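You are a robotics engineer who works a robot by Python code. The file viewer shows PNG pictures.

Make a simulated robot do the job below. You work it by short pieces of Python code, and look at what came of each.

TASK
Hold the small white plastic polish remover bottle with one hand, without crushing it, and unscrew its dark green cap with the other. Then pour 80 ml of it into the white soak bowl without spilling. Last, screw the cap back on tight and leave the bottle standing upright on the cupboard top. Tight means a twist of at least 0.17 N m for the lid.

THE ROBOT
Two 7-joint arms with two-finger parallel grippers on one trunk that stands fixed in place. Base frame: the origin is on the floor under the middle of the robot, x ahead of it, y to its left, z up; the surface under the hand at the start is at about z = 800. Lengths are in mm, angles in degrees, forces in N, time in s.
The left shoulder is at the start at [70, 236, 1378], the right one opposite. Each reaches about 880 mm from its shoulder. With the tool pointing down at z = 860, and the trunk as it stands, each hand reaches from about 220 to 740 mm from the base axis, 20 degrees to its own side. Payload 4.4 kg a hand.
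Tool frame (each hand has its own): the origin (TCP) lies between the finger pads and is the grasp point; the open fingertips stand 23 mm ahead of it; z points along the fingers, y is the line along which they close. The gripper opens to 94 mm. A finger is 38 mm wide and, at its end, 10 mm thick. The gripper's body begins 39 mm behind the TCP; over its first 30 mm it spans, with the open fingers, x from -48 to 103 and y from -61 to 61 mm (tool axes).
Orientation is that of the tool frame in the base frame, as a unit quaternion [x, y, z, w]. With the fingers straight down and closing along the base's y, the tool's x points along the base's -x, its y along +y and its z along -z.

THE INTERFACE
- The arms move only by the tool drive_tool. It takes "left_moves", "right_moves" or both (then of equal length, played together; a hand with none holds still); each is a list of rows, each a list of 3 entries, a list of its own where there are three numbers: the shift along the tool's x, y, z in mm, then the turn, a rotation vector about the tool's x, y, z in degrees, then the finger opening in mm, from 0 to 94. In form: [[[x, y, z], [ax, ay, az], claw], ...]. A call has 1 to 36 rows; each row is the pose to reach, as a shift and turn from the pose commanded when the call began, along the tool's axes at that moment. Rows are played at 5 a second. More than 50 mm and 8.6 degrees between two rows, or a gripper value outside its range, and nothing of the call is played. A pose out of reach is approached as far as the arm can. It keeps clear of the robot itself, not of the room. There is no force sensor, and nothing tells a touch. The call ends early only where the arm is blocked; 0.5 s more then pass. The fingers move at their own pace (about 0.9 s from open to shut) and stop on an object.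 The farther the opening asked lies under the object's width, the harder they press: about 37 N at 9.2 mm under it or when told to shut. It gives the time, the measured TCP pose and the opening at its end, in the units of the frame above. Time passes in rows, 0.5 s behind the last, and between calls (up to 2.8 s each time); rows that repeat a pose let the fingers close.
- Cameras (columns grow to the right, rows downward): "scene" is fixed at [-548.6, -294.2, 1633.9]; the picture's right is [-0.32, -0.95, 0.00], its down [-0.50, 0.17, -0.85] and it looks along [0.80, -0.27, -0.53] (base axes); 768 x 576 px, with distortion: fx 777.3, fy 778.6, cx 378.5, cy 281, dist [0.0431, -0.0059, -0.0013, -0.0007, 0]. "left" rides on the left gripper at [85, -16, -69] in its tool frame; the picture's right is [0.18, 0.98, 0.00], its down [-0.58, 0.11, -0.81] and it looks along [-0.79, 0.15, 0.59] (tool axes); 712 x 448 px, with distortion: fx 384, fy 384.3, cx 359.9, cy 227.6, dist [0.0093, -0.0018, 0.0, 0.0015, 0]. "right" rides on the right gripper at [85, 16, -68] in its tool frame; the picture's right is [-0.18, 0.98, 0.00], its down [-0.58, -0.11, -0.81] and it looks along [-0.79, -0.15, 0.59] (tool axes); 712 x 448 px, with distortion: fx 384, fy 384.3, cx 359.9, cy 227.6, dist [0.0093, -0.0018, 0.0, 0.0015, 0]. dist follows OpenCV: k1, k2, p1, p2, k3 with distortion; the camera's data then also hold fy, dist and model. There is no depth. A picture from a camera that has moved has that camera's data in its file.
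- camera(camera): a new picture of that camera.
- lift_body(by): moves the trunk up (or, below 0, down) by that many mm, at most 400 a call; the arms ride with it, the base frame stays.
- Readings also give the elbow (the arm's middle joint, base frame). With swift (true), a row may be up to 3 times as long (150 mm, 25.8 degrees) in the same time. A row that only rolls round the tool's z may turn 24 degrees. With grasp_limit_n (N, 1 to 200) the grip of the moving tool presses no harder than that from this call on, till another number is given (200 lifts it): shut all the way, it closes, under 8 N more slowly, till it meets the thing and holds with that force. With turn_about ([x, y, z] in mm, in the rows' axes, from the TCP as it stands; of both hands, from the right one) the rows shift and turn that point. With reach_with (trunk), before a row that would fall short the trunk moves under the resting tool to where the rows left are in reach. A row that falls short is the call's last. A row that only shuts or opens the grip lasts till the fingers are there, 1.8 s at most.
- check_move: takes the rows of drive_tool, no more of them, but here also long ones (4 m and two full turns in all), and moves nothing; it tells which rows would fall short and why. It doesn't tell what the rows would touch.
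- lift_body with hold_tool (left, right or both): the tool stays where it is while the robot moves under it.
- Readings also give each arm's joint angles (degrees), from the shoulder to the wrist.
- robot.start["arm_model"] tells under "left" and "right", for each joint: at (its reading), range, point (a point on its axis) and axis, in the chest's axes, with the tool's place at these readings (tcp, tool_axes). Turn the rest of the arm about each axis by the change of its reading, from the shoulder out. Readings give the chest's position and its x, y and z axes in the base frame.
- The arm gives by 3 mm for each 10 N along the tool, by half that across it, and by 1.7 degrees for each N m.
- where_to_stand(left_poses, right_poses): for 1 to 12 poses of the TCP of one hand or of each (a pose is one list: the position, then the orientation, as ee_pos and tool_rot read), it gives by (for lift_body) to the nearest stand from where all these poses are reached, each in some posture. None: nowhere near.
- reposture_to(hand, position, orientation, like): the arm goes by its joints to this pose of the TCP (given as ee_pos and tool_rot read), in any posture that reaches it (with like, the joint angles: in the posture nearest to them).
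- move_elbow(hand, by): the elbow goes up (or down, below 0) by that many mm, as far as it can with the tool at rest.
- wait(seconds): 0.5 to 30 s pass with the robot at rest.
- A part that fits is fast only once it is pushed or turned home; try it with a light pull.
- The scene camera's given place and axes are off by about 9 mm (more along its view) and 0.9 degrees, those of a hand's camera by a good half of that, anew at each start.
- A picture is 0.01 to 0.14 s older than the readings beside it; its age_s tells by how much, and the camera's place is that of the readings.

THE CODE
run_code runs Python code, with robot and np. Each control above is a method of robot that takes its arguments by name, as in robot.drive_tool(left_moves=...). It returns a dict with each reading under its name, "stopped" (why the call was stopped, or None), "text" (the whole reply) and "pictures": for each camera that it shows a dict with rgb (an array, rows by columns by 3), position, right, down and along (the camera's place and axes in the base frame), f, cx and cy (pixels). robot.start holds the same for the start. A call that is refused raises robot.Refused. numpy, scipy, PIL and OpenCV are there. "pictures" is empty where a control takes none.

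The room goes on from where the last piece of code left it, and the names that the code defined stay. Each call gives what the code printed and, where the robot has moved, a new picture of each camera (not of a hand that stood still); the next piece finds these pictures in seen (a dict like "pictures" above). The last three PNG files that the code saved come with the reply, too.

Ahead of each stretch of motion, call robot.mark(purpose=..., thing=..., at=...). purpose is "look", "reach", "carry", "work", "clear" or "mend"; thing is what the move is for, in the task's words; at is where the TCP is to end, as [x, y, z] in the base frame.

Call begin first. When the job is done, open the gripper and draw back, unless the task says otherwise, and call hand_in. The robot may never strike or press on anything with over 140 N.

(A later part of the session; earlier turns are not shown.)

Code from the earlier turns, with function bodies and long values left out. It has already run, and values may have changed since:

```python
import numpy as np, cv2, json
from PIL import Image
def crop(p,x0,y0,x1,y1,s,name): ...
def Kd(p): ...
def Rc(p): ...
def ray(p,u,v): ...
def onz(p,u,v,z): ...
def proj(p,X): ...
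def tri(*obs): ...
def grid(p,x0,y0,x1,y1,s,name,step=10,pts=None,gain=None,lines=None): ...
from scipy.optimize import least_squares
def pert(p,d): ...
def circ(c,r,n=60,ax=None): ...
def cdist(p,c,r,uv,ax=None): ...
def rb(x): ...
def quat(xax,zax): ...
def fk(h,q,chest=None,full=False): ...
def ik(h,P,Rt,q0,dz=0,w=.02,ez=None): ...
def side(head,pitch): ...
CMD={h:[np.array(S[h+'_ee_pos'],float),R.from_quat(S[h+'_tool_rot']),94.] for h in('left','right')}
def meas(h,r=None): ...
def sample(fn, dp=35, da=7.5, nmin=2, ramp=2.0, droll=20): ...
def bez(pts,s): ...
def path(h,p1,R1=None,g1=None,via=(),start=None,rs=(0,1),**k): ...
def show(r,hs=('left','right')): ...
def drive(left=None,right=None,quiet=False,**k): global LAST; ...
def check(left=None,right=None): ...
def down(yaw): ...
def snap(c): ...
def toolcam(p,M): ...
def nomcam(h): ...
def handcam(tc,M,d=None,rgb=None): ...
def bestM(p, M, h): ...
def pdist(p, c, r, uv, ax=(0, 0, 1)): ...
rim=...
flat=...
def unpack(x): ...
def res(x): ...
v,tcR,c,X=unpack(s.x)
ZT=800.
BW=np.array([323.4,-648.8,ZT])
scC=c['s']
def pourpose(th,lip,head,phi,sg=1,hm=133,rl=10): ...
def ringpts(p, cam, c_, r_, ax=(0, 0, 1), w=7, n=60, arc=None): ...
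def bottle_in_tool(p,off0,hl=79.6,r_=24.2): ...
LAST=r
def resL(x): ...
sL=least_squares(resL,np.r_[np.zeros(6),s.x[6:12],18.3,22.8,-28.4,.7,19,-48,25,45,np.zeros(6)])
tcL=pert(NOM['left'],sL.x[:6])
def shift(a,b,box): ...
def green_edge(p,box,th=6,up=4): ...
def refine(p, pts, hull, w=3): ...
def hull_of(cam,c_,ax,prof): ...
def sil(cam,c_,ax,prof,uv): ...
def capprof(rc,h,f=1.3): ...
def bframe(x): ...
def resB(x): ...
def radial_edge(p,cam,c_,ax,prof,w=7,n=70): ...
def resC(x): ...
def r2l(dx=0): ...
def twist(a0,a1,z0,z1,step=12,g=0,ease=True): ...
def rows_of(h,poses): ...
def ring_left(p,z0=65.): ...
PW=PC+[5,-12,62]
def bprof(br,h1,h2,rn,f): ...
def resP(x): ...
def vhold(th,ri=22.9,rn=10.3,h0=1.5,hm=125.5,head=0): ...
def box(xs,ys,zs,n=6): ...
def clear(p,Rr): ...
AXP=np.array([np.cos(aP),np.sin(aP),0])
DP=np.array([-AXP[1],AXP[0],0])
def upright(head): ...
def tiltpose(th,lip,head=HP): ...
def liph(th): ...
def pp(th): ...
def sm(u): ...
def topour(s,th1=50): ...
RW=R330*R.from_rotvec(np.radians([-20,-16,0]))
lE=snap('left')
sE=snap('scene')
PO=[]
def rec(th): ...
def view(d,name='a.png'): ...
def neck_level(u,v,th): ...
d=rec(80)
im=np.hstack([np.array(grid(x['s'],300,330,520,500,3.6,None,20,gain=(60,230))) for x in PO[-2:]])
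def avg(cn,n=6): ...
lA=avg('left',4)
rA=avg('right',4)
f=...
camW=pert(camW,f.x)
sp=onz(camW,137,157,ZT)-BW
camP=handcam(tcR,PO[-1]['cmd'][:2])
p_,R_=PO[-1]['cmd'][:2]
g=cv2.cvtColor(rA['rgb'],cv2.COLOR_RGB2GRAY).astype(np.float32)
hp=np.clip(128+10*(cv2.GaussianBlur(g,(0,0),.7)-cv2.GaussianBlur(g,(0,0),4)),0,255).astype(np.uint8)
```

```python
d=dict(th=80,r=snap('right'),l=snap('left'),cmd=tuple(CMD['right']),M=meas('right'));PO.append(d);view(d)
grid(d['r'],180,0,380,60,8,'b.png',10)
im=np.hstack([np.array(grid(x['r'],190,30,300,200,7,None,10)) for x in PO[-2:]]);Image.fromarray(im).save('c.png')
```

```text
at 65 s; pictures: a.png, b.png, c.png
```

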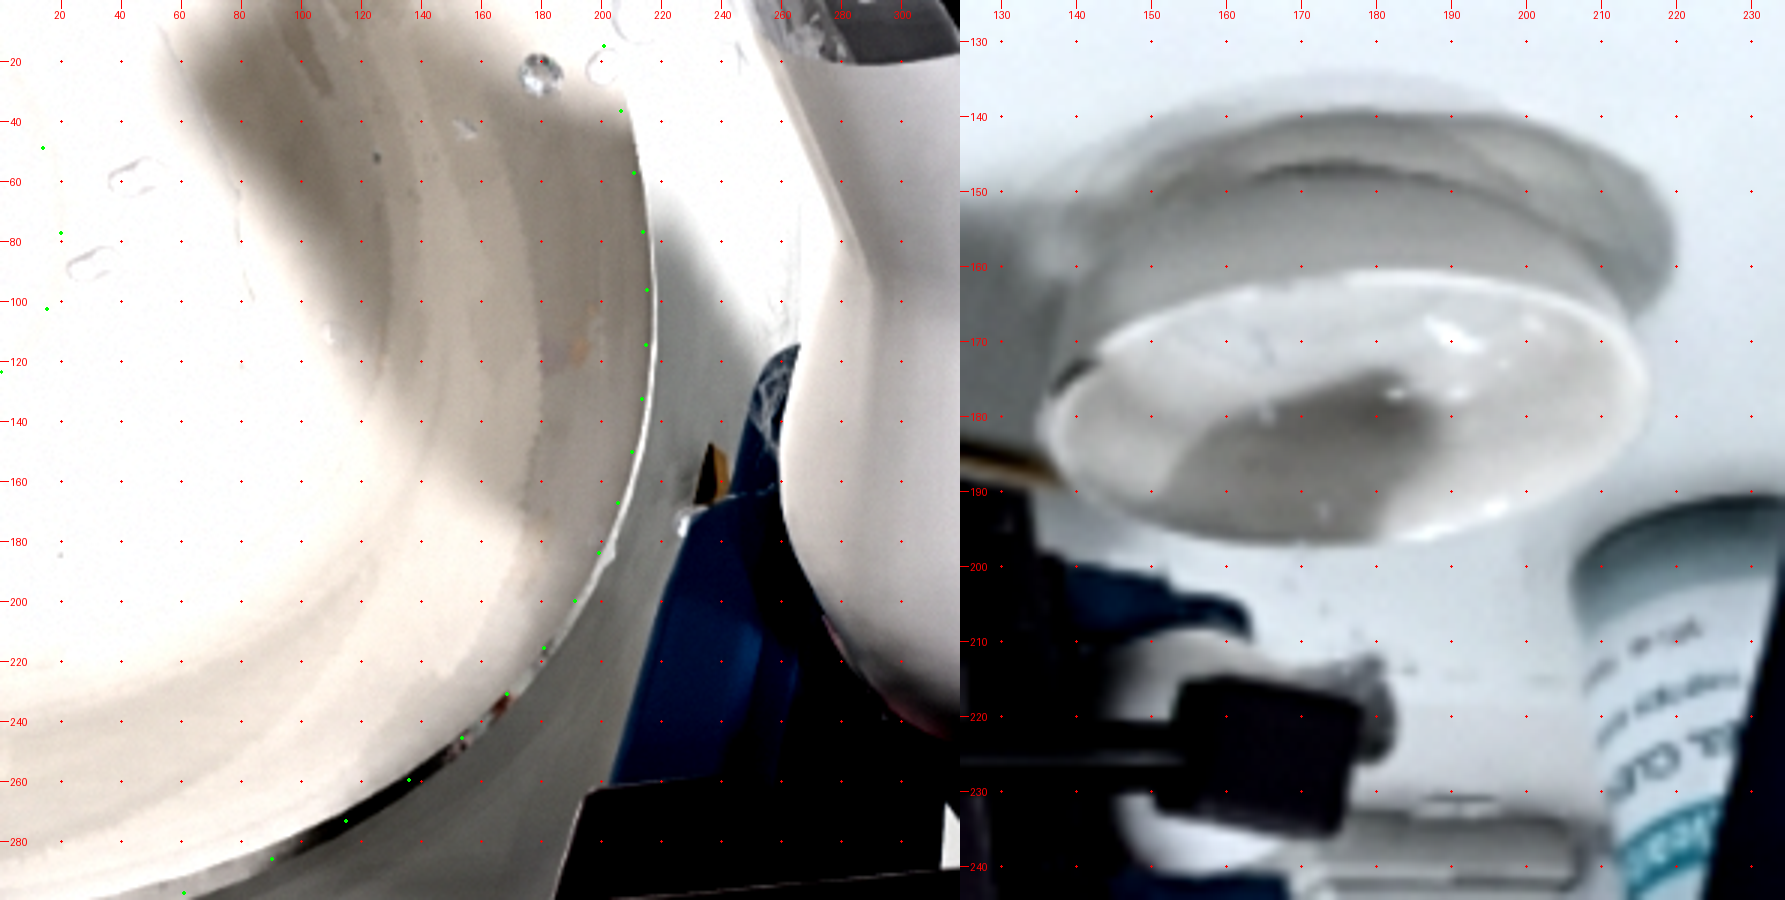

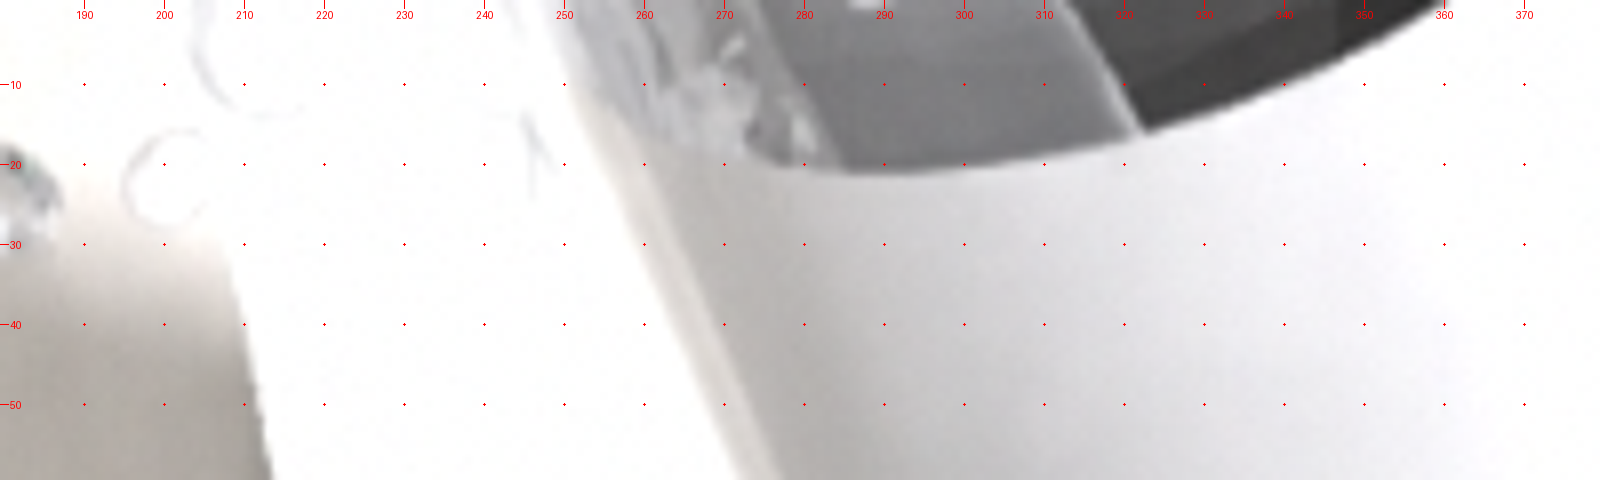

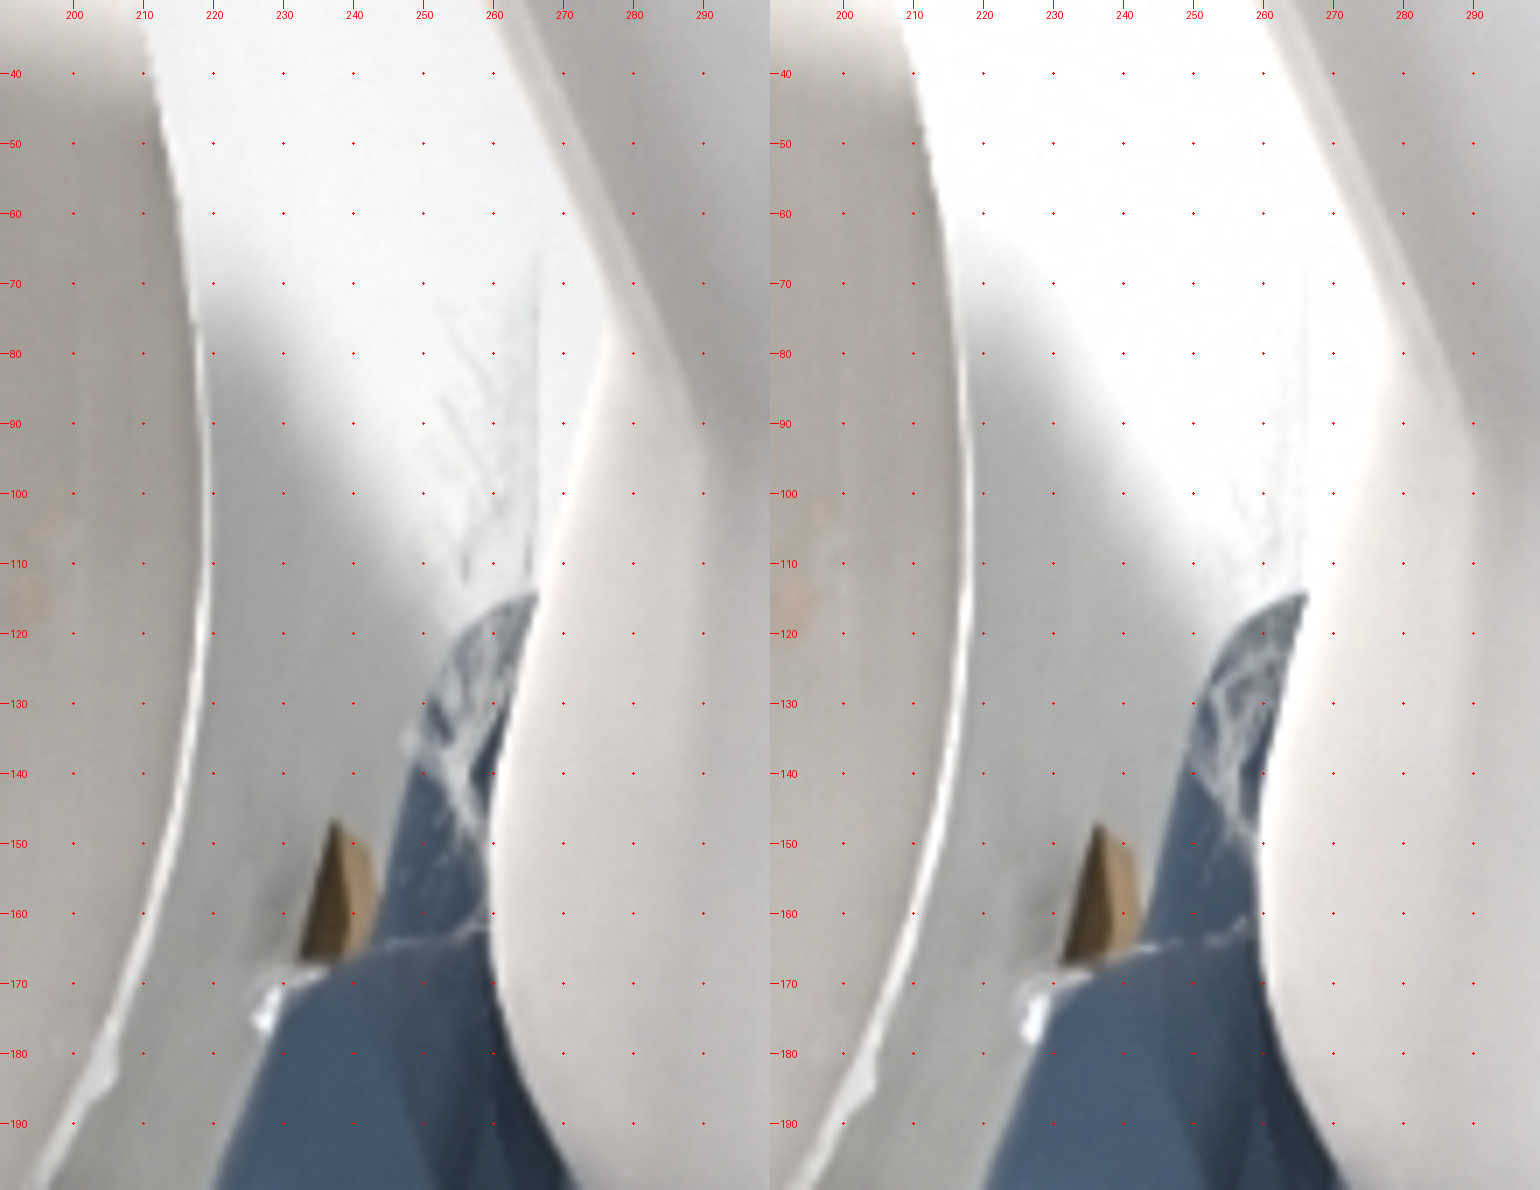

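```python
def level(p,th):
    g=cv2.GaussianBlur(cv2.cvtColor(p['rgb'],cv2.COLOR_RGB2GRAY).astype(np.float32),(0,0),.7);out=[]
    for v_ in(2,4,6,8,10):
        ue=int(np.interp(v_,[1,7.3,13.2],[357,345,330]))-3
        row=g[v_,290:ue];gr=-np.gradient(row);i=int(gr.argmax())
        if gr[i]>8:out.append(neck_level(290+i-.5,v_,th)[1])
    return (float(np.median(out)),len(out),round(float(np.ptp(out)),1)) if out else (None,0,0)
for x in PO[3:]:
    l_=level(x['r'],x['th']);print(x['th'],l_,round(vhold(x['th']-.25,head=l_[0]),1))
W=onz(camW,184,164.5,ZT+8)-BW;print('landing along',W@DP,'side',W@AXP)
W=onz(camW,163,168,ZT+13)-BW;print('drip landing along',W@DP,'side',W@AXP)
TH=np.arange(60,100.1,.5);HD=np.arange(-6,16.1,.5);VT=np.array([[vhold(t,head=h) for h in HD] for t in TH])
def headof(V,th):
    i=np.clip((th-60)/.5,0,len(TH)-1.001);row=VT[int(i)]*(1-i%1)+VT[int(i)+1]*(i%1);return np.interp(V,row,HD)
def simflow(V,th0,rows,tend,k=.256,d0=1.5,lag=.27):
    tt=np.r_[0,.2*np.arange(1,len(rows)+1)]+lag;aa=np.r_[th0,rows]-.25;out=[]
    for t in np.arange(0,tend,.02):
        th=np.interp(t,tt,aa);h=headof(V,th);Q=k*max(0,h-d0)**2;V-=Q*.02;out.append((t,th,h,Q,V))
    return np.array(out)
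for k_ in(.2,.256,.32):
    o2=simflow(136,73,np.linspace(73,80,16)[1:],9.3,k_);print(k_,o2[170],o2[-1])
rowsA=[81.5,83,84.3,85.2,85.9,86.5,87.1,87.7,88.3,88.9,89.5,90.1,90.6]
for k_ in(.2,.32):
    o2=simflow(110,80,rowsA,8,k_);print(o2[::25].round(1))
for th in(80,84,88,90.6,84):
    print(th,clear(*tiltpose(th,BW-4*DP+[0,0,liph(th)])))
```

```text
73 (1.5, 5, 0.1) 135.9
80 (6.7, 4, 0.2) 127.1
80 (3.7, 5, 0.1) 113.2
landing along 0.28601470512723903 side 18.846870591352133
drip landing along -19.740089176342366 side -2.876662655172952
0.2 [  3.4   79.75   6.91   5.86 127.95] [  9.28  79.75   3.79   1.04 113.57]
0.256 [  3.4   79.75   6.59   6.63 126.48] [  9.28  79.75   3.43   0.95 111.88]
0.32 [  3.4   79.75   6.27   7.29 125.04] [  9.28  79.75   3.14   0.86 110.5 ]
[[  0.   79.8   3.    0.5 110. ]
 [  0.5  81.5   5.    2.4 109.5]
 [  1.   84.6   8.2   8.9 106.6]
 [  1.5  86.3   9.1  11.7 101.3]
 [  2.   87.8   9.7  13.4  95. ]
 [  2.5  89.3  10.1  14.7  88. ]
 [  3.   90.4   9.8  13.8  80.6]
 [  3.5  90.4   8.6  10.2  74.7]
 [  4.   90.4   7.7   7.8  70.3]
 [  4.5  90.4   7.    6.1  66.8]
 [  5.   90.4   6.5   5.   64.1]
 [  5.5  90.4   6.    4.1  61.8]
 [  6.   90.4   5.6   3.4  59.9]
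 [  6.5  90.4   5.3   2.9  58.4]
 [  7.   90.4   5.    2.5  57. ]
 [  7.5  90.4   4.8   2.2  55.8]]
[[  0.   79.8   3.    0.7 110. ]
 [  0.5  81.5   4.9   3.8 109.3]
 [  1.   84.6   7.8  12.8 104.8]
 [  1.5  86.3   8.4  15.3  97.6]
 [  2.   87.8   8.6  16.3  89.7]
 [  2.5  89.3   8.8  16.9  81.4]
 [  3.   90.4   8.3  14.9  73. ]
 [  3.5  90.4   7.1  10.   67. ]
 [  4.   90.4   6.2   7.2  62.8]
 [  4.5  90.4   5.6   5.4  59.7]
 [  5.   90.4   5.1   4.2  57.3]
 [  5.5  90.4   4.7   3.3  55.5]
 [  6.   90.4   4.4   2.7  54. ]
 [  6.5  90.4   4.2   2.3  52.7]
 [  7.   90.4   3.9   1.9  51.7]
 [  7.5  90.4   3.8   1.6  50.8]]
80 [ 44.74   7.81 106.62]
84 [ 46.96   8.59 106.65]
88 [ 49.37   8.75 106.74]
90.6 [ 49.63   8.63 106.84]
84 [ 46.96   8.59 106.65]
at 65 s; pictures: none, as the robot has not moved
```

```python
def pq(th,al=-4): return (*tiltpose(th,BW+al*DP+[0,0,liph(th)]),0)
rowsA=[81.5,83,84.3,85.2,85.9,86.5,87.1,87.7,88.3,88.9,89.5,90.1,90.7,91.2,91.5];THF=91.5
back=[THF-5.5,THF-12.5,THF-19.5,THF-26,THF-30.5,THF-32.5]
A=[pq(t,-12+8*min(1,(i+1)/3)) for i,t in enumerate(rowsA)]
def best_hold(V):
    res_=[simflow(V,THF,[THF]*n+back[:2],.2*n+1.0,k=.23,lag=.27+.2)[-1,4] for n in range(0,10)]
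    n=int(np.argmin(np.abs(np.array(res_)-55.8)));return n,res_[n]
r=drive(right=A,quiet=True);tA=r['t'];TR=[]
Vm=simflow(110,80,rowsA,3.4,k=.23)[-1,4]
for it in range(6):
    rr_=robot.camera(camera='right');p=rr_['pictures']['right'];tn=rr_.get('t',LAST['t']);l_=level(p,THF)
    Vmod=simflow(Vm,THF,[THF],max(.04,tn-tA),k=.23)[-1,4]
    V=vhold(THF-.25,head=l_[0]) if l_[0] is not None and l_[1]>=2 else None
    ok=V is not None and abs(V-Vmod)<10
    Vu=V if ok else Vmod
    n,Ve=best_hold(Vu);TR.append((tn,p,l_,V));print('t',tn,'level',l_,'V',V,'model',round(Vmod,1),'hold',n,'end',round(Ve,1))
    if n<=4:break
    LAST=robot.wait(seconds=.5)
r=drive(right=[pq(THF)]*n+[pq(t) for t in back])
d=rec(back[-1]);view(d)
im=np.vstack([np.array(grid(x[1],180,0,380,40,8,None,10)) for x in TR]);Image.fromarray(im).save('b.png')
im=np.hstack([np.array(grid(x[1],0,0,300,300,2,None,20)) for x in TR[-3:]]);Image.fromarray(im).save('c.png')
```

```text
t 71.3 level (6.8, 5, 0.3) V 60.44345882894506 model 71.8 hold 8 end 55.7
t 72.0 level (4.6, 5, 0.4) V 49.78476904584722 model 64.5 hold 4 end 56.2
t 74.3 stopped None chest [29.3, 0.4, 1350.9]
right [ 268.2 -675.4  890.4] [0.776, -0.037, 0.289, 0.559] gap 45.2 q [19.0, 78.0, -93.6, 94.4, -14.0, -88.7, -78.2] elb [122.0, -600.1, 1252.8]
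   err pos [ 0.76 -0.24  0.22] rot(tool) [ 0.15 -0.19 -0.09]
tilt read 59.1 t 74.3 gap 45.2
at 74 s; pictures: scene, right, a.png, b.png, c.png
```

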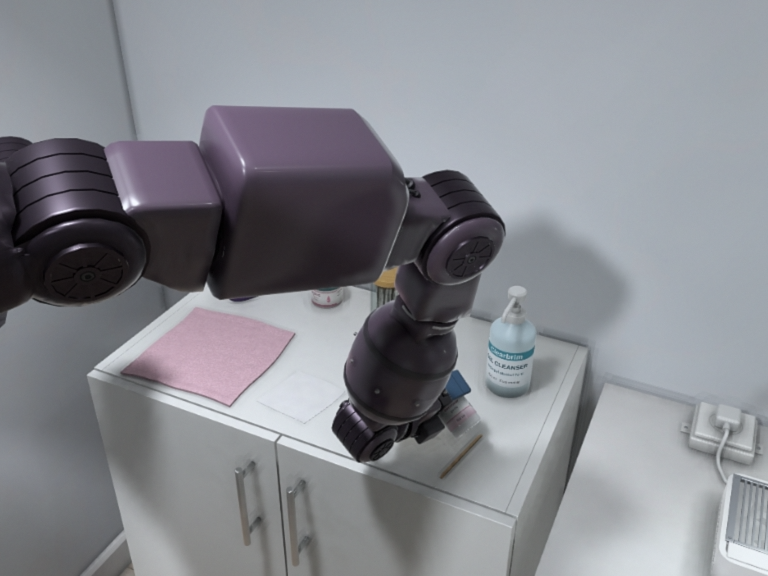

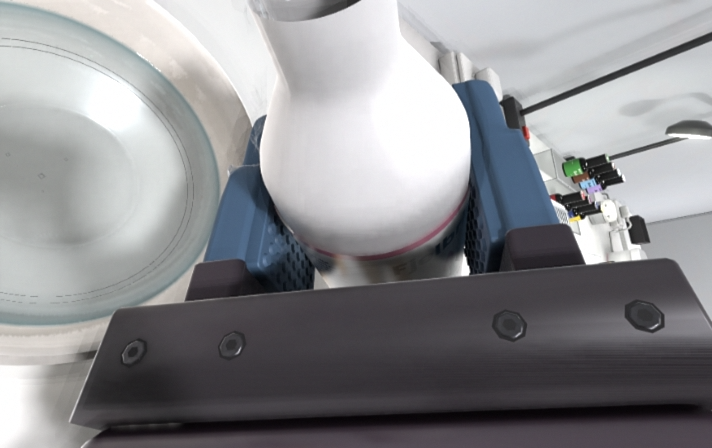

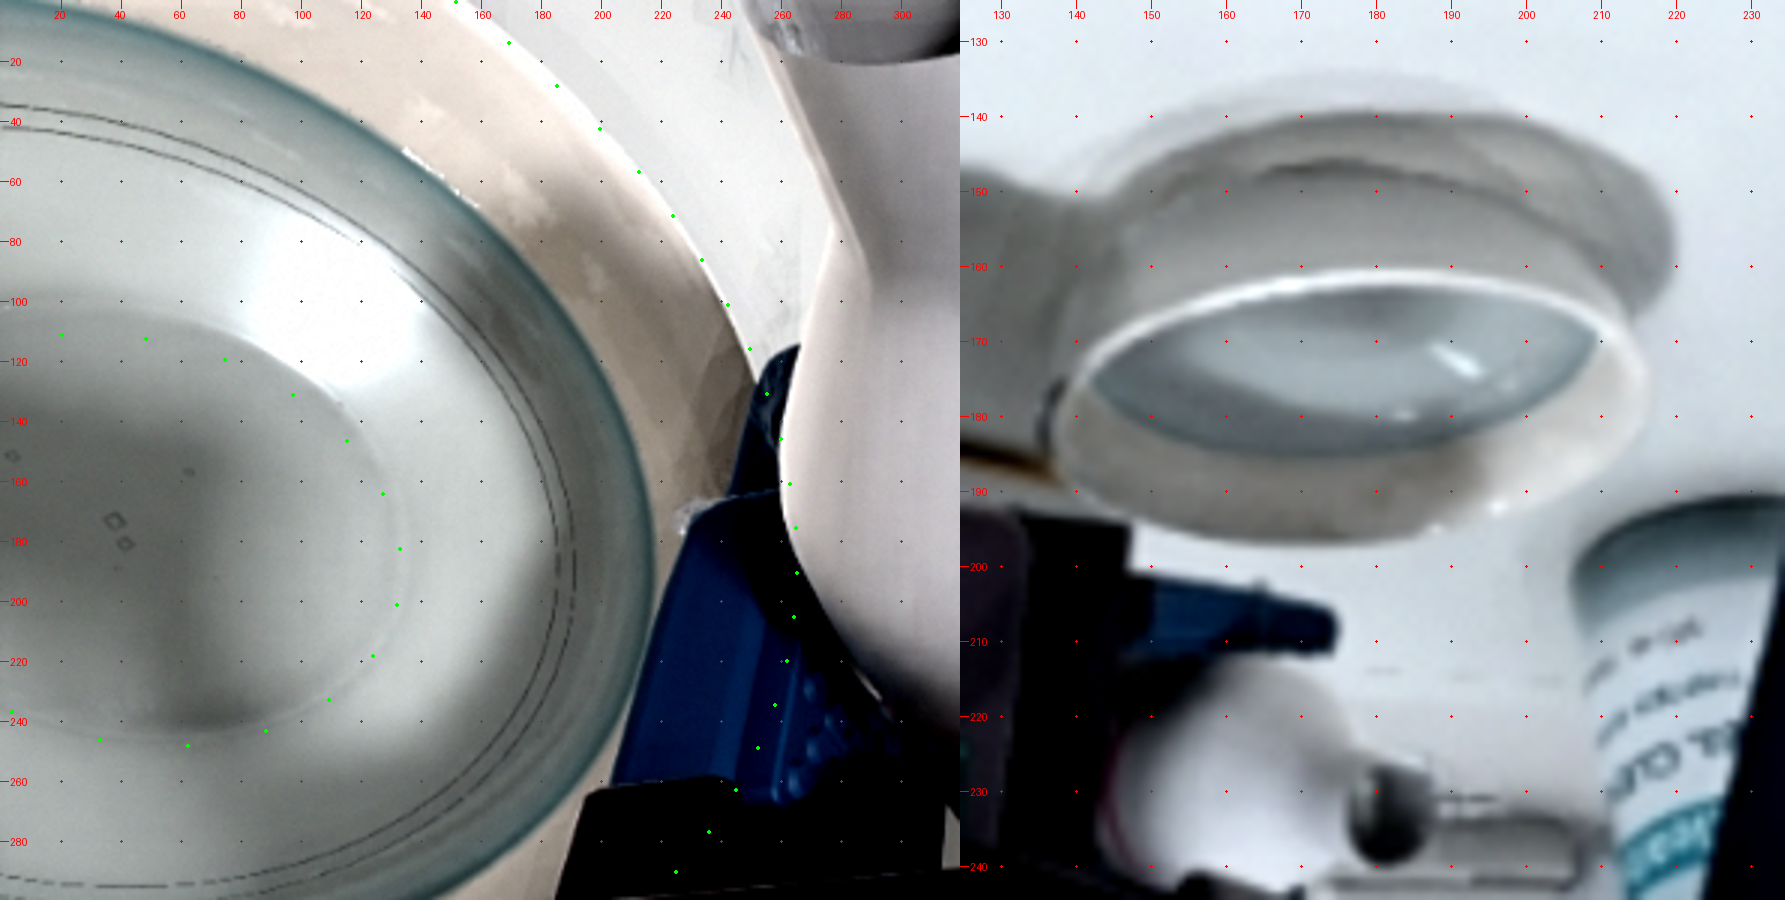

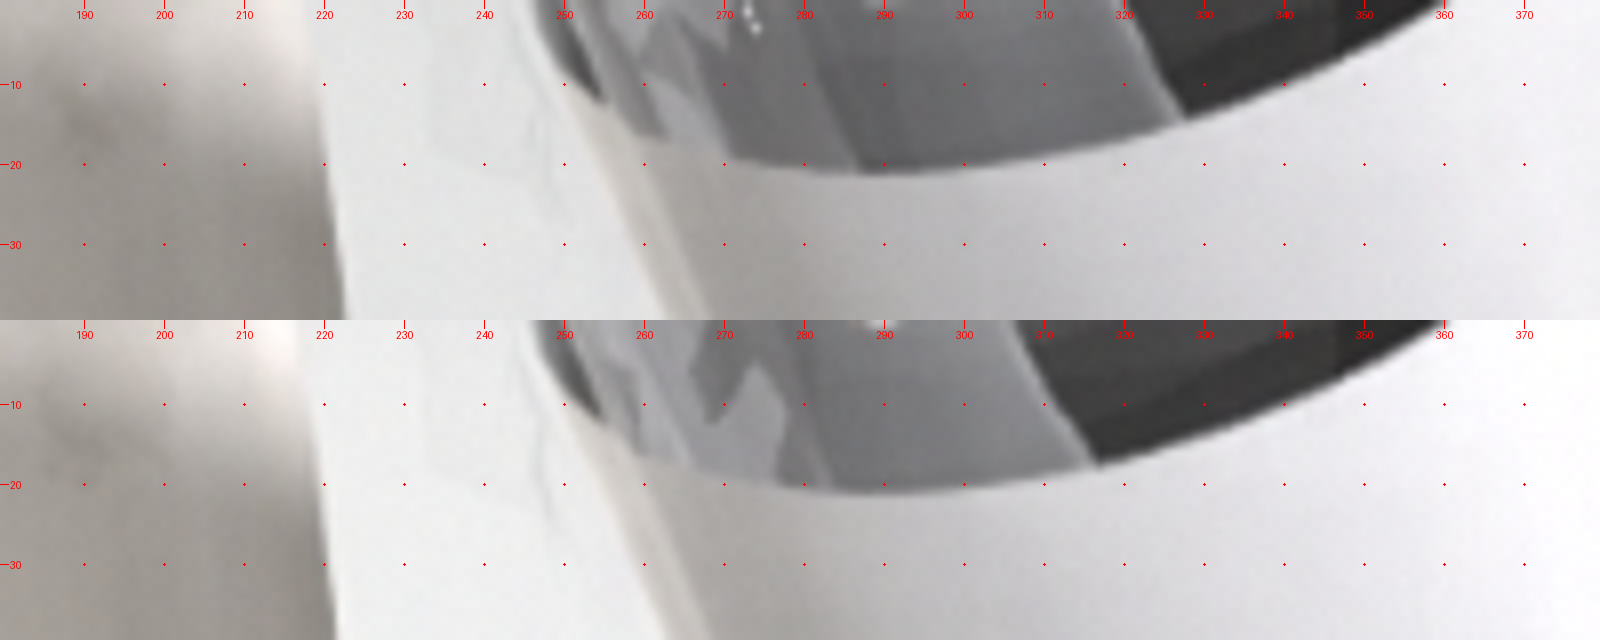

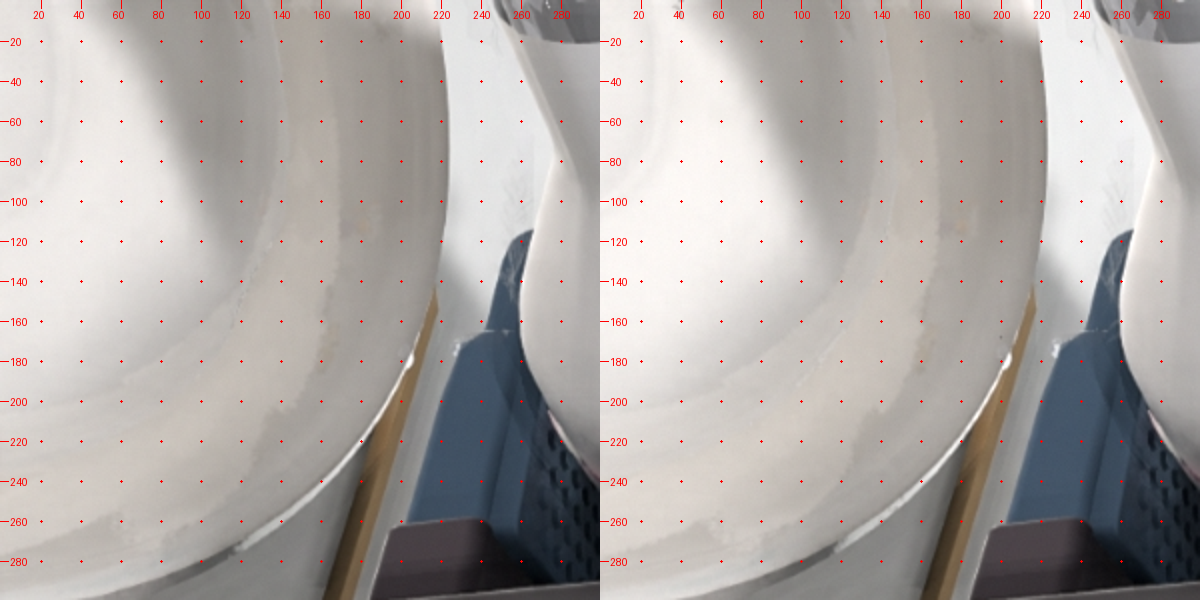

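```python
dF=PO[-1];rF=dF['r'];lF=dF['l']
from scipy.ndimage import map_coordinates as mc
def edge_pts(p,cam,c_,r_,chan,w=8,n=180,mask=None,sign=0,minc=2):
    a=cv2.GaussianBlur(chan(p['rgb'].astype(np.float32)),(0,0),.7);C=circ(c_,r_,n);P=proj(cam,C);P2=proj(cam,circ(c_,r_+.5,n));out=[]
    for i in range(n):
        if not(3<P[i,0]<708 and 3<P[i,1]<444):continue
        if mask is not None and not mask(*P[i]):continue
        t=P[(i+1)%n]-P[i-1];t/=np.linalg.norm(t);nn=np.array([-t[1],t[0]]);nn*=np.sign(nn@(P2[i]-P[i]))
        dd=np.arange(-w,w+.01,.2);Q=P[i]+dd[:,None]*nn;val=mc(a,[Q[:,1],Q[:,0]],order=1,mode='nearest');g=np.gradient(val,.2)
        g=np.abs(g) if sign==0 else g*sign;j=g.argmax()
        if g[j]<minc or j in(0,len(g)-1):continue
        lo,hi=max(0,j-6),j+7;wt=np.clip(g[lo:hi]-.5*g[j],0,None);out.append((Q[lo:hi]*wt[:,None]).sum(0)/wt.sum())
    return np.array(out)
hm_=np.zeros((448,712),np.uint8);cv2.fillPoly(hm_,[np.array([(70,447),(72,420),(115,305),(183,298),(192,260),(204,257),(226,168),(241,160),(252,116),(266,112),(276,78),(243,0),(711,0),(711,447)])],1)
hmd=cv2.dilate(hm_,np.ones((13,13)));okR=lambda u,v:not hmd[int(v),int(u)]
gray=lambda a:a.mean(2);rb_=lambda a:(a[...,0]-a[...,2])
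camF=handcam(tcR,dF['cmd'][:2])
man=np.array([(20,1),(60,15),(100,32),(140,54),(170,79),(200,123),(214,165),(217,200),(208,245),(150,296),(60,323),(10,323)],float)
f=least_squares(lambda x:pdist(camF,BW+[0,0,x[0]],x[1],man),[26,47]);print(f.x,f.fun)
eF=edge_pts(rF,camF,BW+[0,0,f.x[0]],f.x[1],lambda a:a[...,0],5,240,okR,1)
rimF=edge_pts(rF,camF,BW+[0,0,40.6],55.3,gray,5,240,okR,0,3)
grid(rF,0,0,330,400,2.8,'a.png',20,pts=np.vstack([eF,rimF]))
eLq=edge_pts(lF,camW,BW+[0,0,f.x[0]],f.x[1],lambda a:a[...,0],2.5,90,lambda u,v:v>168+(210-u)*.11,1)
grid(lF,125,135,230,205,13,'b.png',10,pts=eLq)
```

```text
[25.62 45.97] [ 3.17 -0.22 -0.59  1.3   1.64 -1.48 -3.6  -2.76  1.96 -1.64  0.15  0.91]
at 74 s; pictures: a.png, b.png
```

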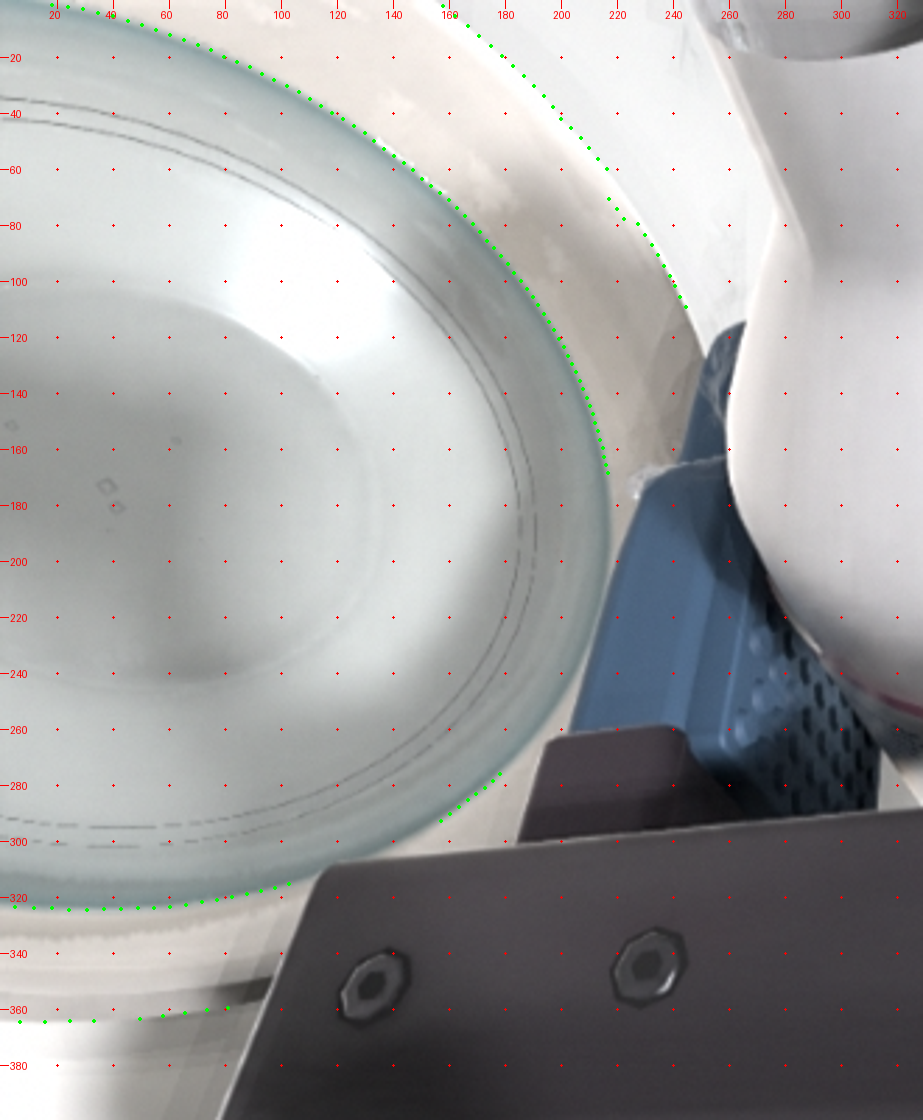

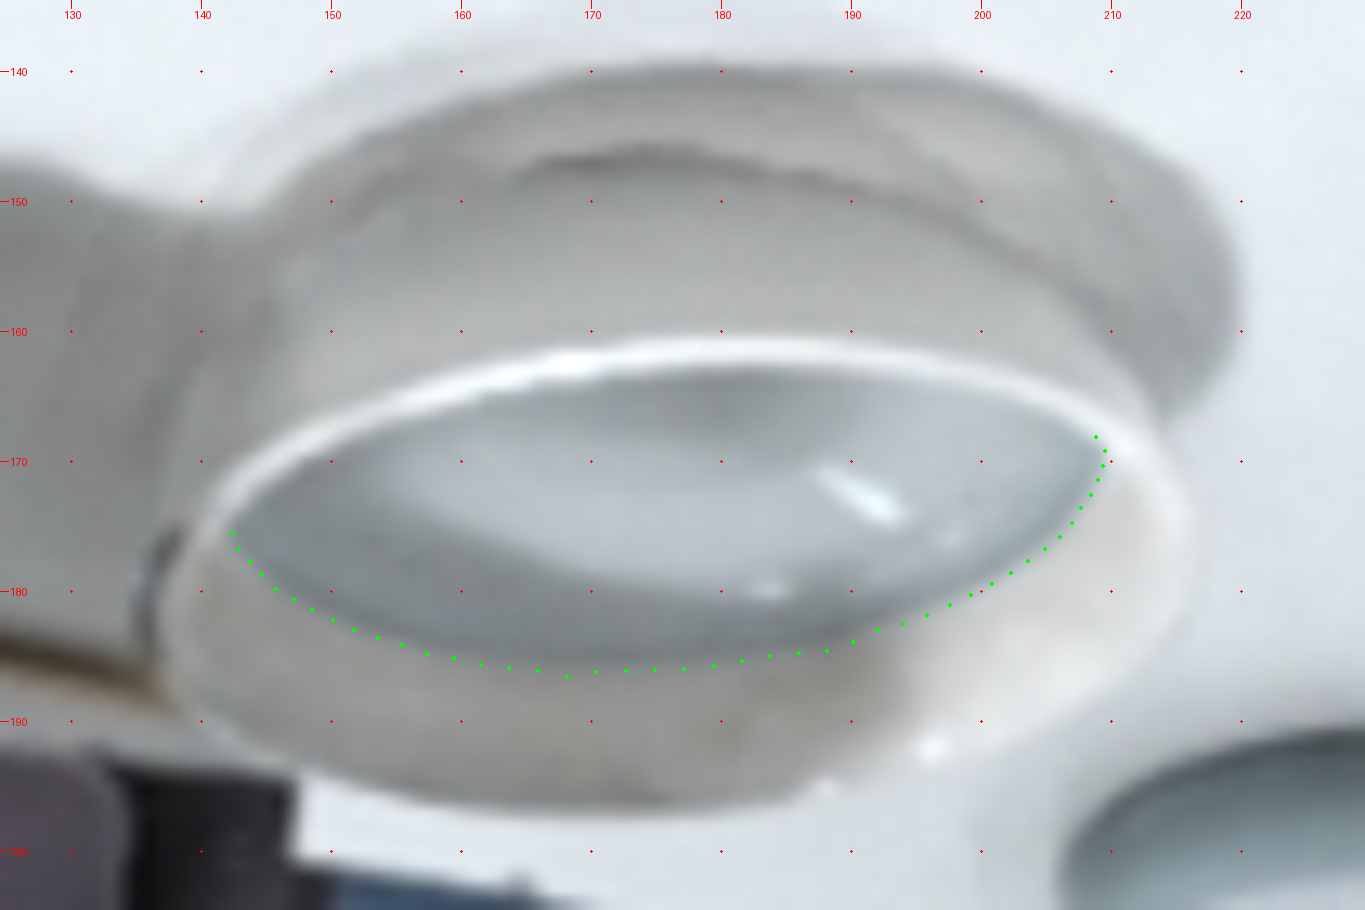

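```python
views={}
for nm,x in(('50',PO[0]),('67',PO[1]),('71',PO[2]),('73',PO[3]),('80',PO[4]),('F',dF)):
    cam=handcam(tcR,x['cmd'][:2]);views[nm]=dict(p=x['r'],M=x['cmd'][:2],rim=edge_pts(x['r'],cam,BW+[0,0,40.6],55.5,gray,6,200,okR,0,3))
v50=handcam(tcR,PO[0]['cmd'][:2])
fl50=edge_pts(PO[0]['r'],v50,BW+[0,0,6.7],22.5,gray,4,70,okR,0,.6)
grid(PO[0]['r'],0,0,300,400,2.8,'a.png',20,pts=np.vstack([fl50,views['50']['rim']]),gain=(150,255))
grid(PO[4]['r'],0,0,300,330,3.4,'b.png',20,pts=views['80']['rim'],gain=(170,255))
grid(lE,140,135,230,205,13,'c.png',10,gain=(100,200))
```

```text
at 74 s; pictures: a.png, b.png, c.png
```

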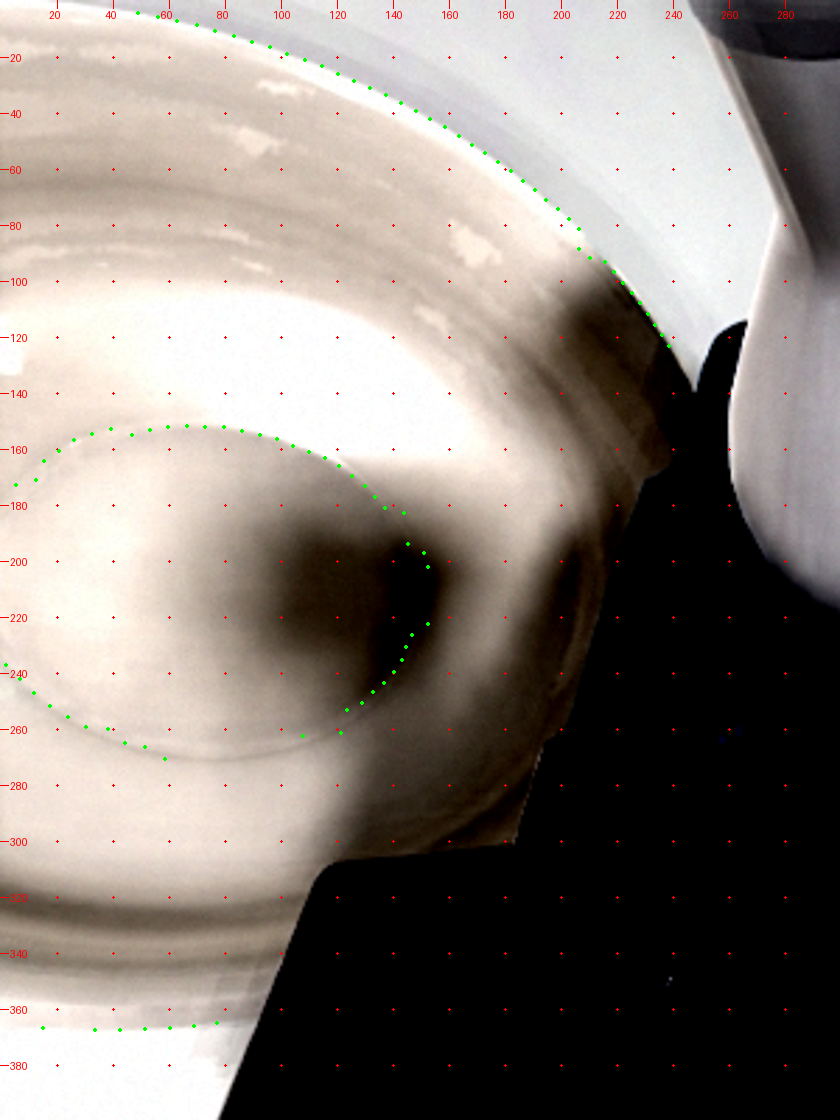

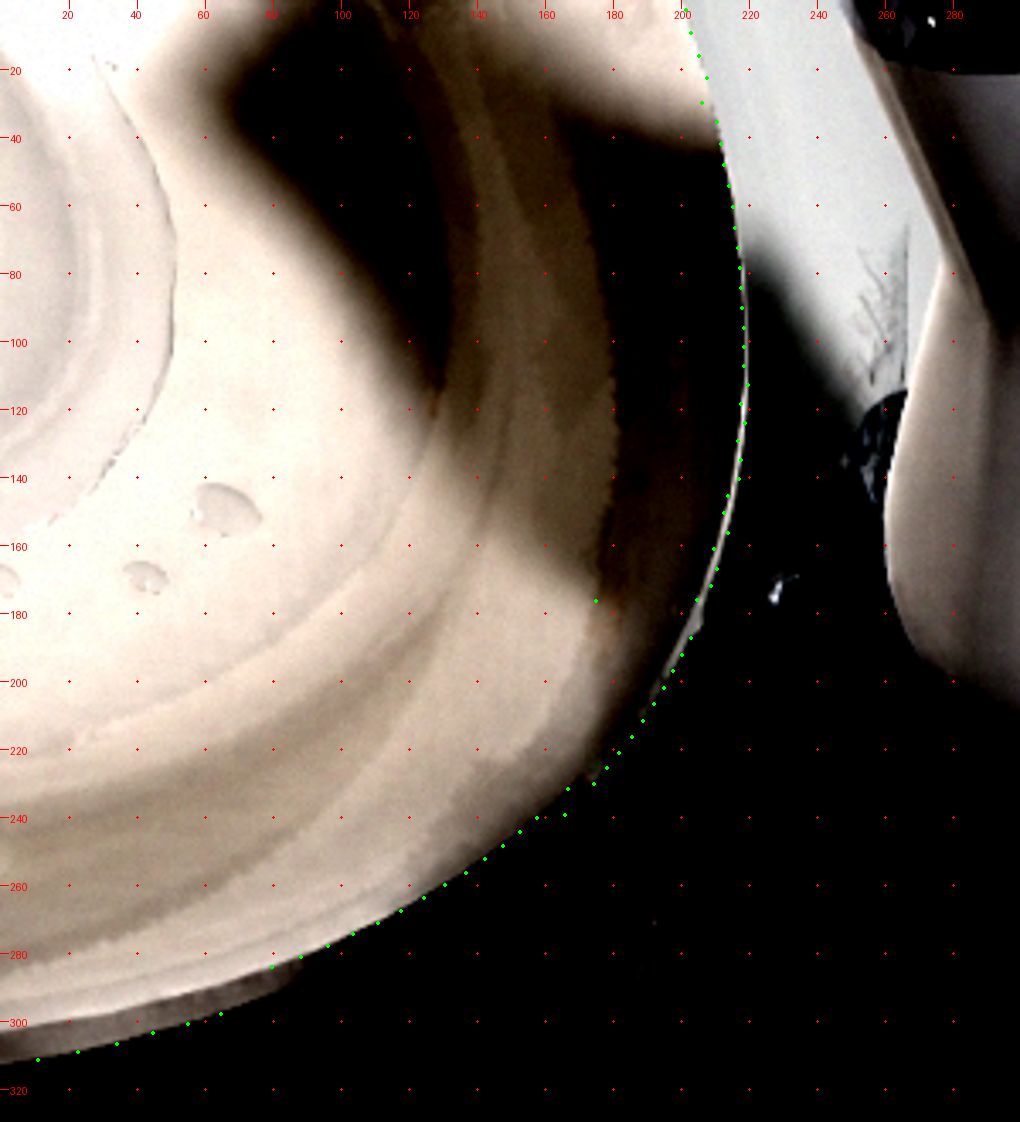

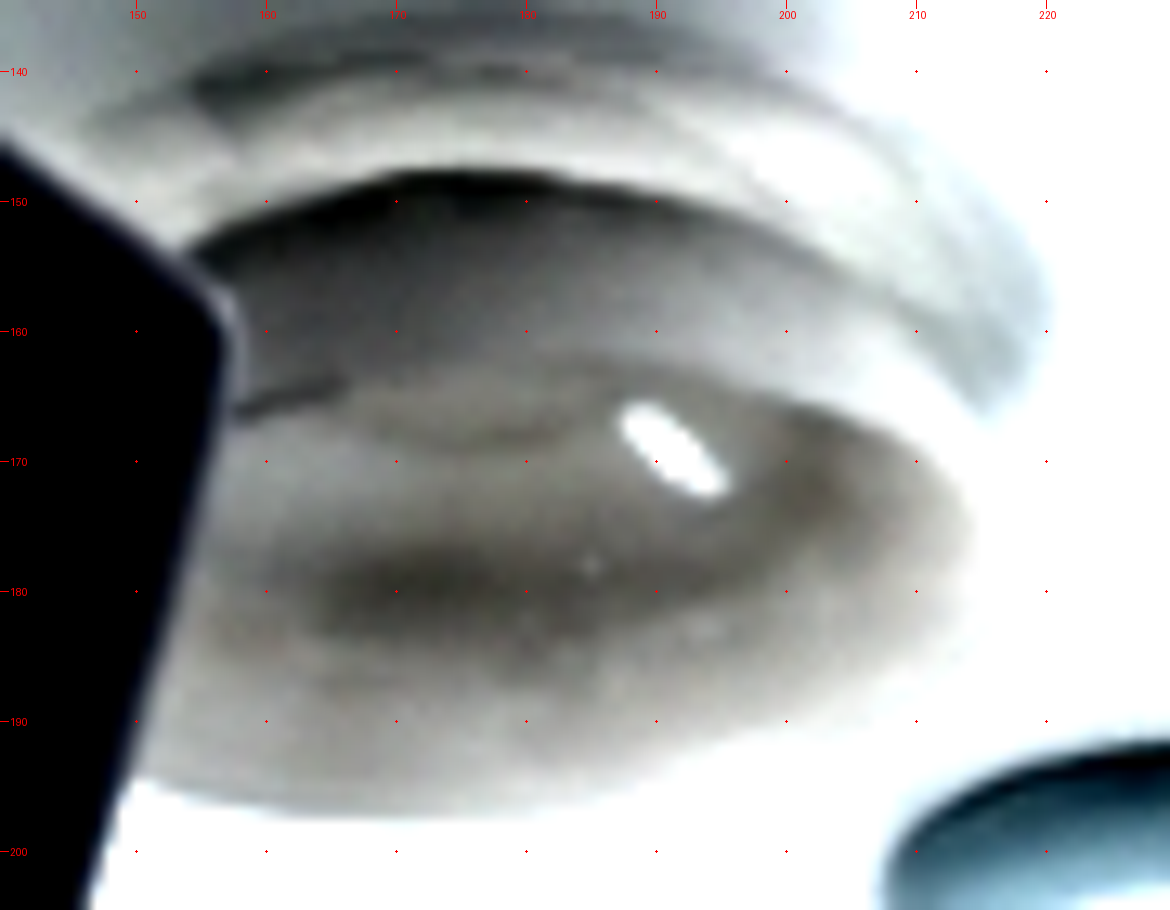

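```python
rimL=np.array([(136.5,182),(216.3,176),(181,160),(171,197.4),(150,166.2),(200,161.8),(150,194.7),(200,191.3),(160,196.7),(186,195.8),(165,161.7),(210,186)])
flatL=np.array([(166,166.8),(175,168.3),(182,167.0)])  # corrected for the 0.8 px shift between the two left pictures
e9=np.array([(30,21),(44,46),(50,66),(51,80),(49.5,104),(43,122),(28,143),(14,154)],float)
e22=np.array([(54,9),(62,26),(72,48),(78,70),(83,98),(78,124),(60,156),(32,176),(4,189)],float)
keys=['50','67','71','73','80','F']
def camsW(x):
    cs={k_:handcam(tcR,views[k_]['M'],x[14+6*i:20+6*i]) for i,k_ in enumerate(keys)}
    cs['1']=pert(c['1'],x[50:56]);cs['s']=pert(scC,x[56:62]);cs['l']=pert(camW,x[62:68]);return cs
def resW(x):
    cx,cy,wh,wr,fh,fr,lh,lr,h9,r9_,h22,r22=x[:12];cs=camsW(x);C=lambda h:[cx,cy,ZT+h];o=[]
    for k_ in keys:o+=list(pdist(cs[k_],C(wh),wr,views[k_]['rim'])/2.)
    o+=list(pdist(cs['1'],C(wh),wr,rim['1'])/.8)+list(pdist(cs['s'],C(wh),wr,rim['s'])/.4)+list(pdist(cs['l'],C(wh),wr,rimL)/.4)
    o+=list(pdist(cs['50'],C(fh),fr,fl50)/2.)+list(pdist(cs['1'],C(fh),fr,flat['1'])/1.)+list(pdist(cs['s'],C(fh),fr,flat['s'])/.5)+list(pdist(cs['l'],C(fh),fr,flatL)/.5)
    o+=list(pdist(cs['73'],C(fh),fr,[(5,38),(25,57),(40,80),(46.5,108),(44,135),(30,157),(10,170)])/2.)
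    o+=list(pdist(cs['F'],C(lh),lr,eF)/1.)+list(pdist(cs['l'],C(lh),lr,eLq)/.5)
    o+=list(pdist(cs['80'],C(h9),r9_,e9)/1.5)+list(pdist(cs['80'],C(h22),r22,e22)/2.5)
    o+=list(x[14:50]/np.tile([.8,.8,.8,.2,.2,.2],6))+list(x[50:56]/[1,1,1,.2,.2,.2])+list(x[56:62]/[2,2,3,.15,.15,.15])+list(x[62:68]/[2,2,2,.3,.3,.3])+list(x[12:14])
    return np.array(o)
sW=least_squares(resW,np.r_[BW[:2],40.6,55.6,6.7,22.5,25.6,46,10,28,14,34,0,0,np.zeros(54)],loss='soft_l1')
Cv=np.linalg.inv(sW.jac.T@sW.jac);print(sW.x[:12],np.sqrt(np.diag(Cv))[:12],sW.cost,len(sW.fun));print('depth',sW.x[6]-sW.x[4],np.sqrt(Cv[6,6]+Cv[4,4]-2*Cv[4,6]))
cx,cy,wh,wr,fh,fr,lh,lr,h9,r9_,h22,r22=sW.x[:12]
from scipy.interpolate import PchipInterpolator as PC_
for nm,hs,rs in(('with mid points',[fh,h9,h22,lh,wh],[fr,r9_,r22,lr,wr-2.5]),('ends only',[fh,lh,wh],[fr,lr,wr-2.5])):
    try:
        fp=PC_(hs,rs);vol=lambda h:np.trapezoid(np.pi*fp(np.linspace(fh,h,200))**2,np.linspace(fh,h,200))/1000
        print(nm,[round(vol(h),1) for h in(h9,h22,lh)])
    except Exception as e:print(e)
```

```text
[ 324.12 -647.82   42.85   54.99    8.3    22.48   28.     45.71    8.72   29.1    11.71   34.82] [0.38 0.54 0.72 0.25 0.96 0.15 0.82 0.24 1.26 0.56 1.42 0.68] 140.4867614554913 615
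depth 19.696293757121488 0.4984348098474972
with mid points [np.float64(0.9), np.float64(11.0), np.float64(97.7)]
ends only [np.float64(0.7), np.float64(6.8), np.float64(81.5)]
at 74 s; pictures: none, as the robot has not moved
```

```python
cs=camsW(sW.x);C0=np.array([cx,cy,ZT])
silL=np.array([(156,152.2),(162,149.3),(168,147.6),(175,147),(183,147.6),(190,149),(197,151.8),(204,156.3),(209,161.3),(213,167)])-[0.3,0.6]
silS=np.array([(380,415),(384,421.5),(390,427),(397,430.5),(404,432),(411,432.3),(420,431.5),(428,428.7),(435,423.7),(441,415)])
def outer(x): return [tuple(bez([(x[0],x[1]),(x[2],x[3]),(wr,wh)],u)) for u in np.linspace(0,1,25)]
for h0 in(3,5):
    f=least_squares(lambda x:np.r_[sil(cs['l'],C0,[0,0,1],outer([26,h0,*x]),silL),sil(cs['s'],C0,[0,0,1],outer([26,h0,*x]),silS)],[50,10],loss='soft_l1',f_scale=.4)
    P=np.array(outer([26,h0,*f.x]));print(h0,f.x,f.fun.round(1));print(P[::3].round(1).tolist())
    T=np.gradient(P,axis=0);N=np.c_[-T[:,1],T[:,0]];N/=np.linalg.norm(N,axis=1)[:,None]
    for t in(2.5,3.5):
        I=P+t*N;hs=np.linspace(fh,lh,100);rr_=np.interp(hs,I[:,1],I[:,0]);print('  wall',t,'r at floor, level',rr_[0].round(1),rr_[-1].round(1),'vol',round(np.trapezoid(np.pi*rr_**2,hs)/1000,1))
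# inner Bezier through floor edge, liquid edge and rim; one free shape parameter
def inner(a,b): return np.array([bez([(fr,fh),(a,b),(wr-2.3,wh)],u) for u in np.linspace(0,1,200)])
for b_ in(fh,fh+3,fh+6,fh+9):
    a=least_squares(lambda a:np.interp(lh,*inner(a[0],b_).T[::-1])-lr,[45]).x[0];I=inner(a,b_)
    rad=lambda h:np.interp(h,I[:,1],I[:,0]);vol=lambda h:np.trapezoid(np.pi*rad(np.linspace(fh,h,200))**2,np.linspace(fh,h,200))/1000
    out=[]
    for e in(e9,e22):
        g=least_squares(lambda h:pdist(cs['80'],C0+[0,0,h[0]],rad(h[0]),e),[14]);out+=[round(vol(g.x[0]),1),round(g.cost,1)]
    print('ctrl',round(a,1),round(b_,1),'final',round(vol(lh),1),'earlier (neck said 9 and 22):',out)
im=np.hstack([np.array(grid(x[1],0,0,230,260,3.4,None,20,gain=(140,250))) for x in TR]);Image.fromarray(im).save('a.png')
grid(sE,365,368,457,452,11,'b.png',10,gain=(60,220),pts=silS)
```

```text
3 [48.03 12.36] [-0.6 -0.1  0.2  0.1  0.   0.2  0.1  0.1 -0.2 -0.6 -0.1  0.5  0.6  0.2 -0.4 -0.7 -0.3  0.1  0.3 -0.4]
[[26.0, 3.0], [31.3, 5.7], [36.1, 9.0], [40.4, 13.0], [44.3, 17.6], [47.6, 23.0], [50.6, 28.9], [53.0, 35.6], [55.0, 42.8]]
  wall 2.5 r at floor, level 30.8 47.4 vol 104.1
  wall 3.5 r at floor, level 28.8 46.3 vol 97.6
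5 [45.83  7.99] [-0.7 -0.   0.3  0.3  0.1  0.1  0.   0.  -0.1 -0.4  0.1  0.5  0.5  0.1 -0.5 -0.8 -0.4  0.   0.3 -0.3]
[[26.0, 5.0], [30.8, 6.2], [35.2, 8.5], [39.4, 11.7], [43.2, 16.0], [46.6, 21.2], [49.7, 27.4], [52.5, 34.6], [55.0, 42.8]]
  wall 2.5 r at floor, level 29.1 47.3 vol 104.0
  wall 3.5 r at floor, level 25.4 46.2 vol 97.1
ctrl 38.7 8.3 final 92.0 earlier (neck said 9 and 22): [np.float64(2.9), np.float64(3.4), np.float64(13.8), np.float64(18.1)]
ctrl 40.4 11.3 final 89.7 earlier (neck said 9 and 22): [np.float64(3.9), np.float64(6.6), np.float64(14.5), np.float64(25.3)]
ctrl 42.2 14.3 final 87.4 earlier (neck said 9 and 22): [np.float64(4.8), np.float64(10.6), np.float64(15.3), np.float64(34.8)]
ctrl 44.0 17.3 final 85.3 earlier (neck said 9 and 22): [np.float64(5.5), np.float64(14.8), np.float64(16.2), np.float64(45.9)]
at 74 s; pictures: a.png, b.png
```

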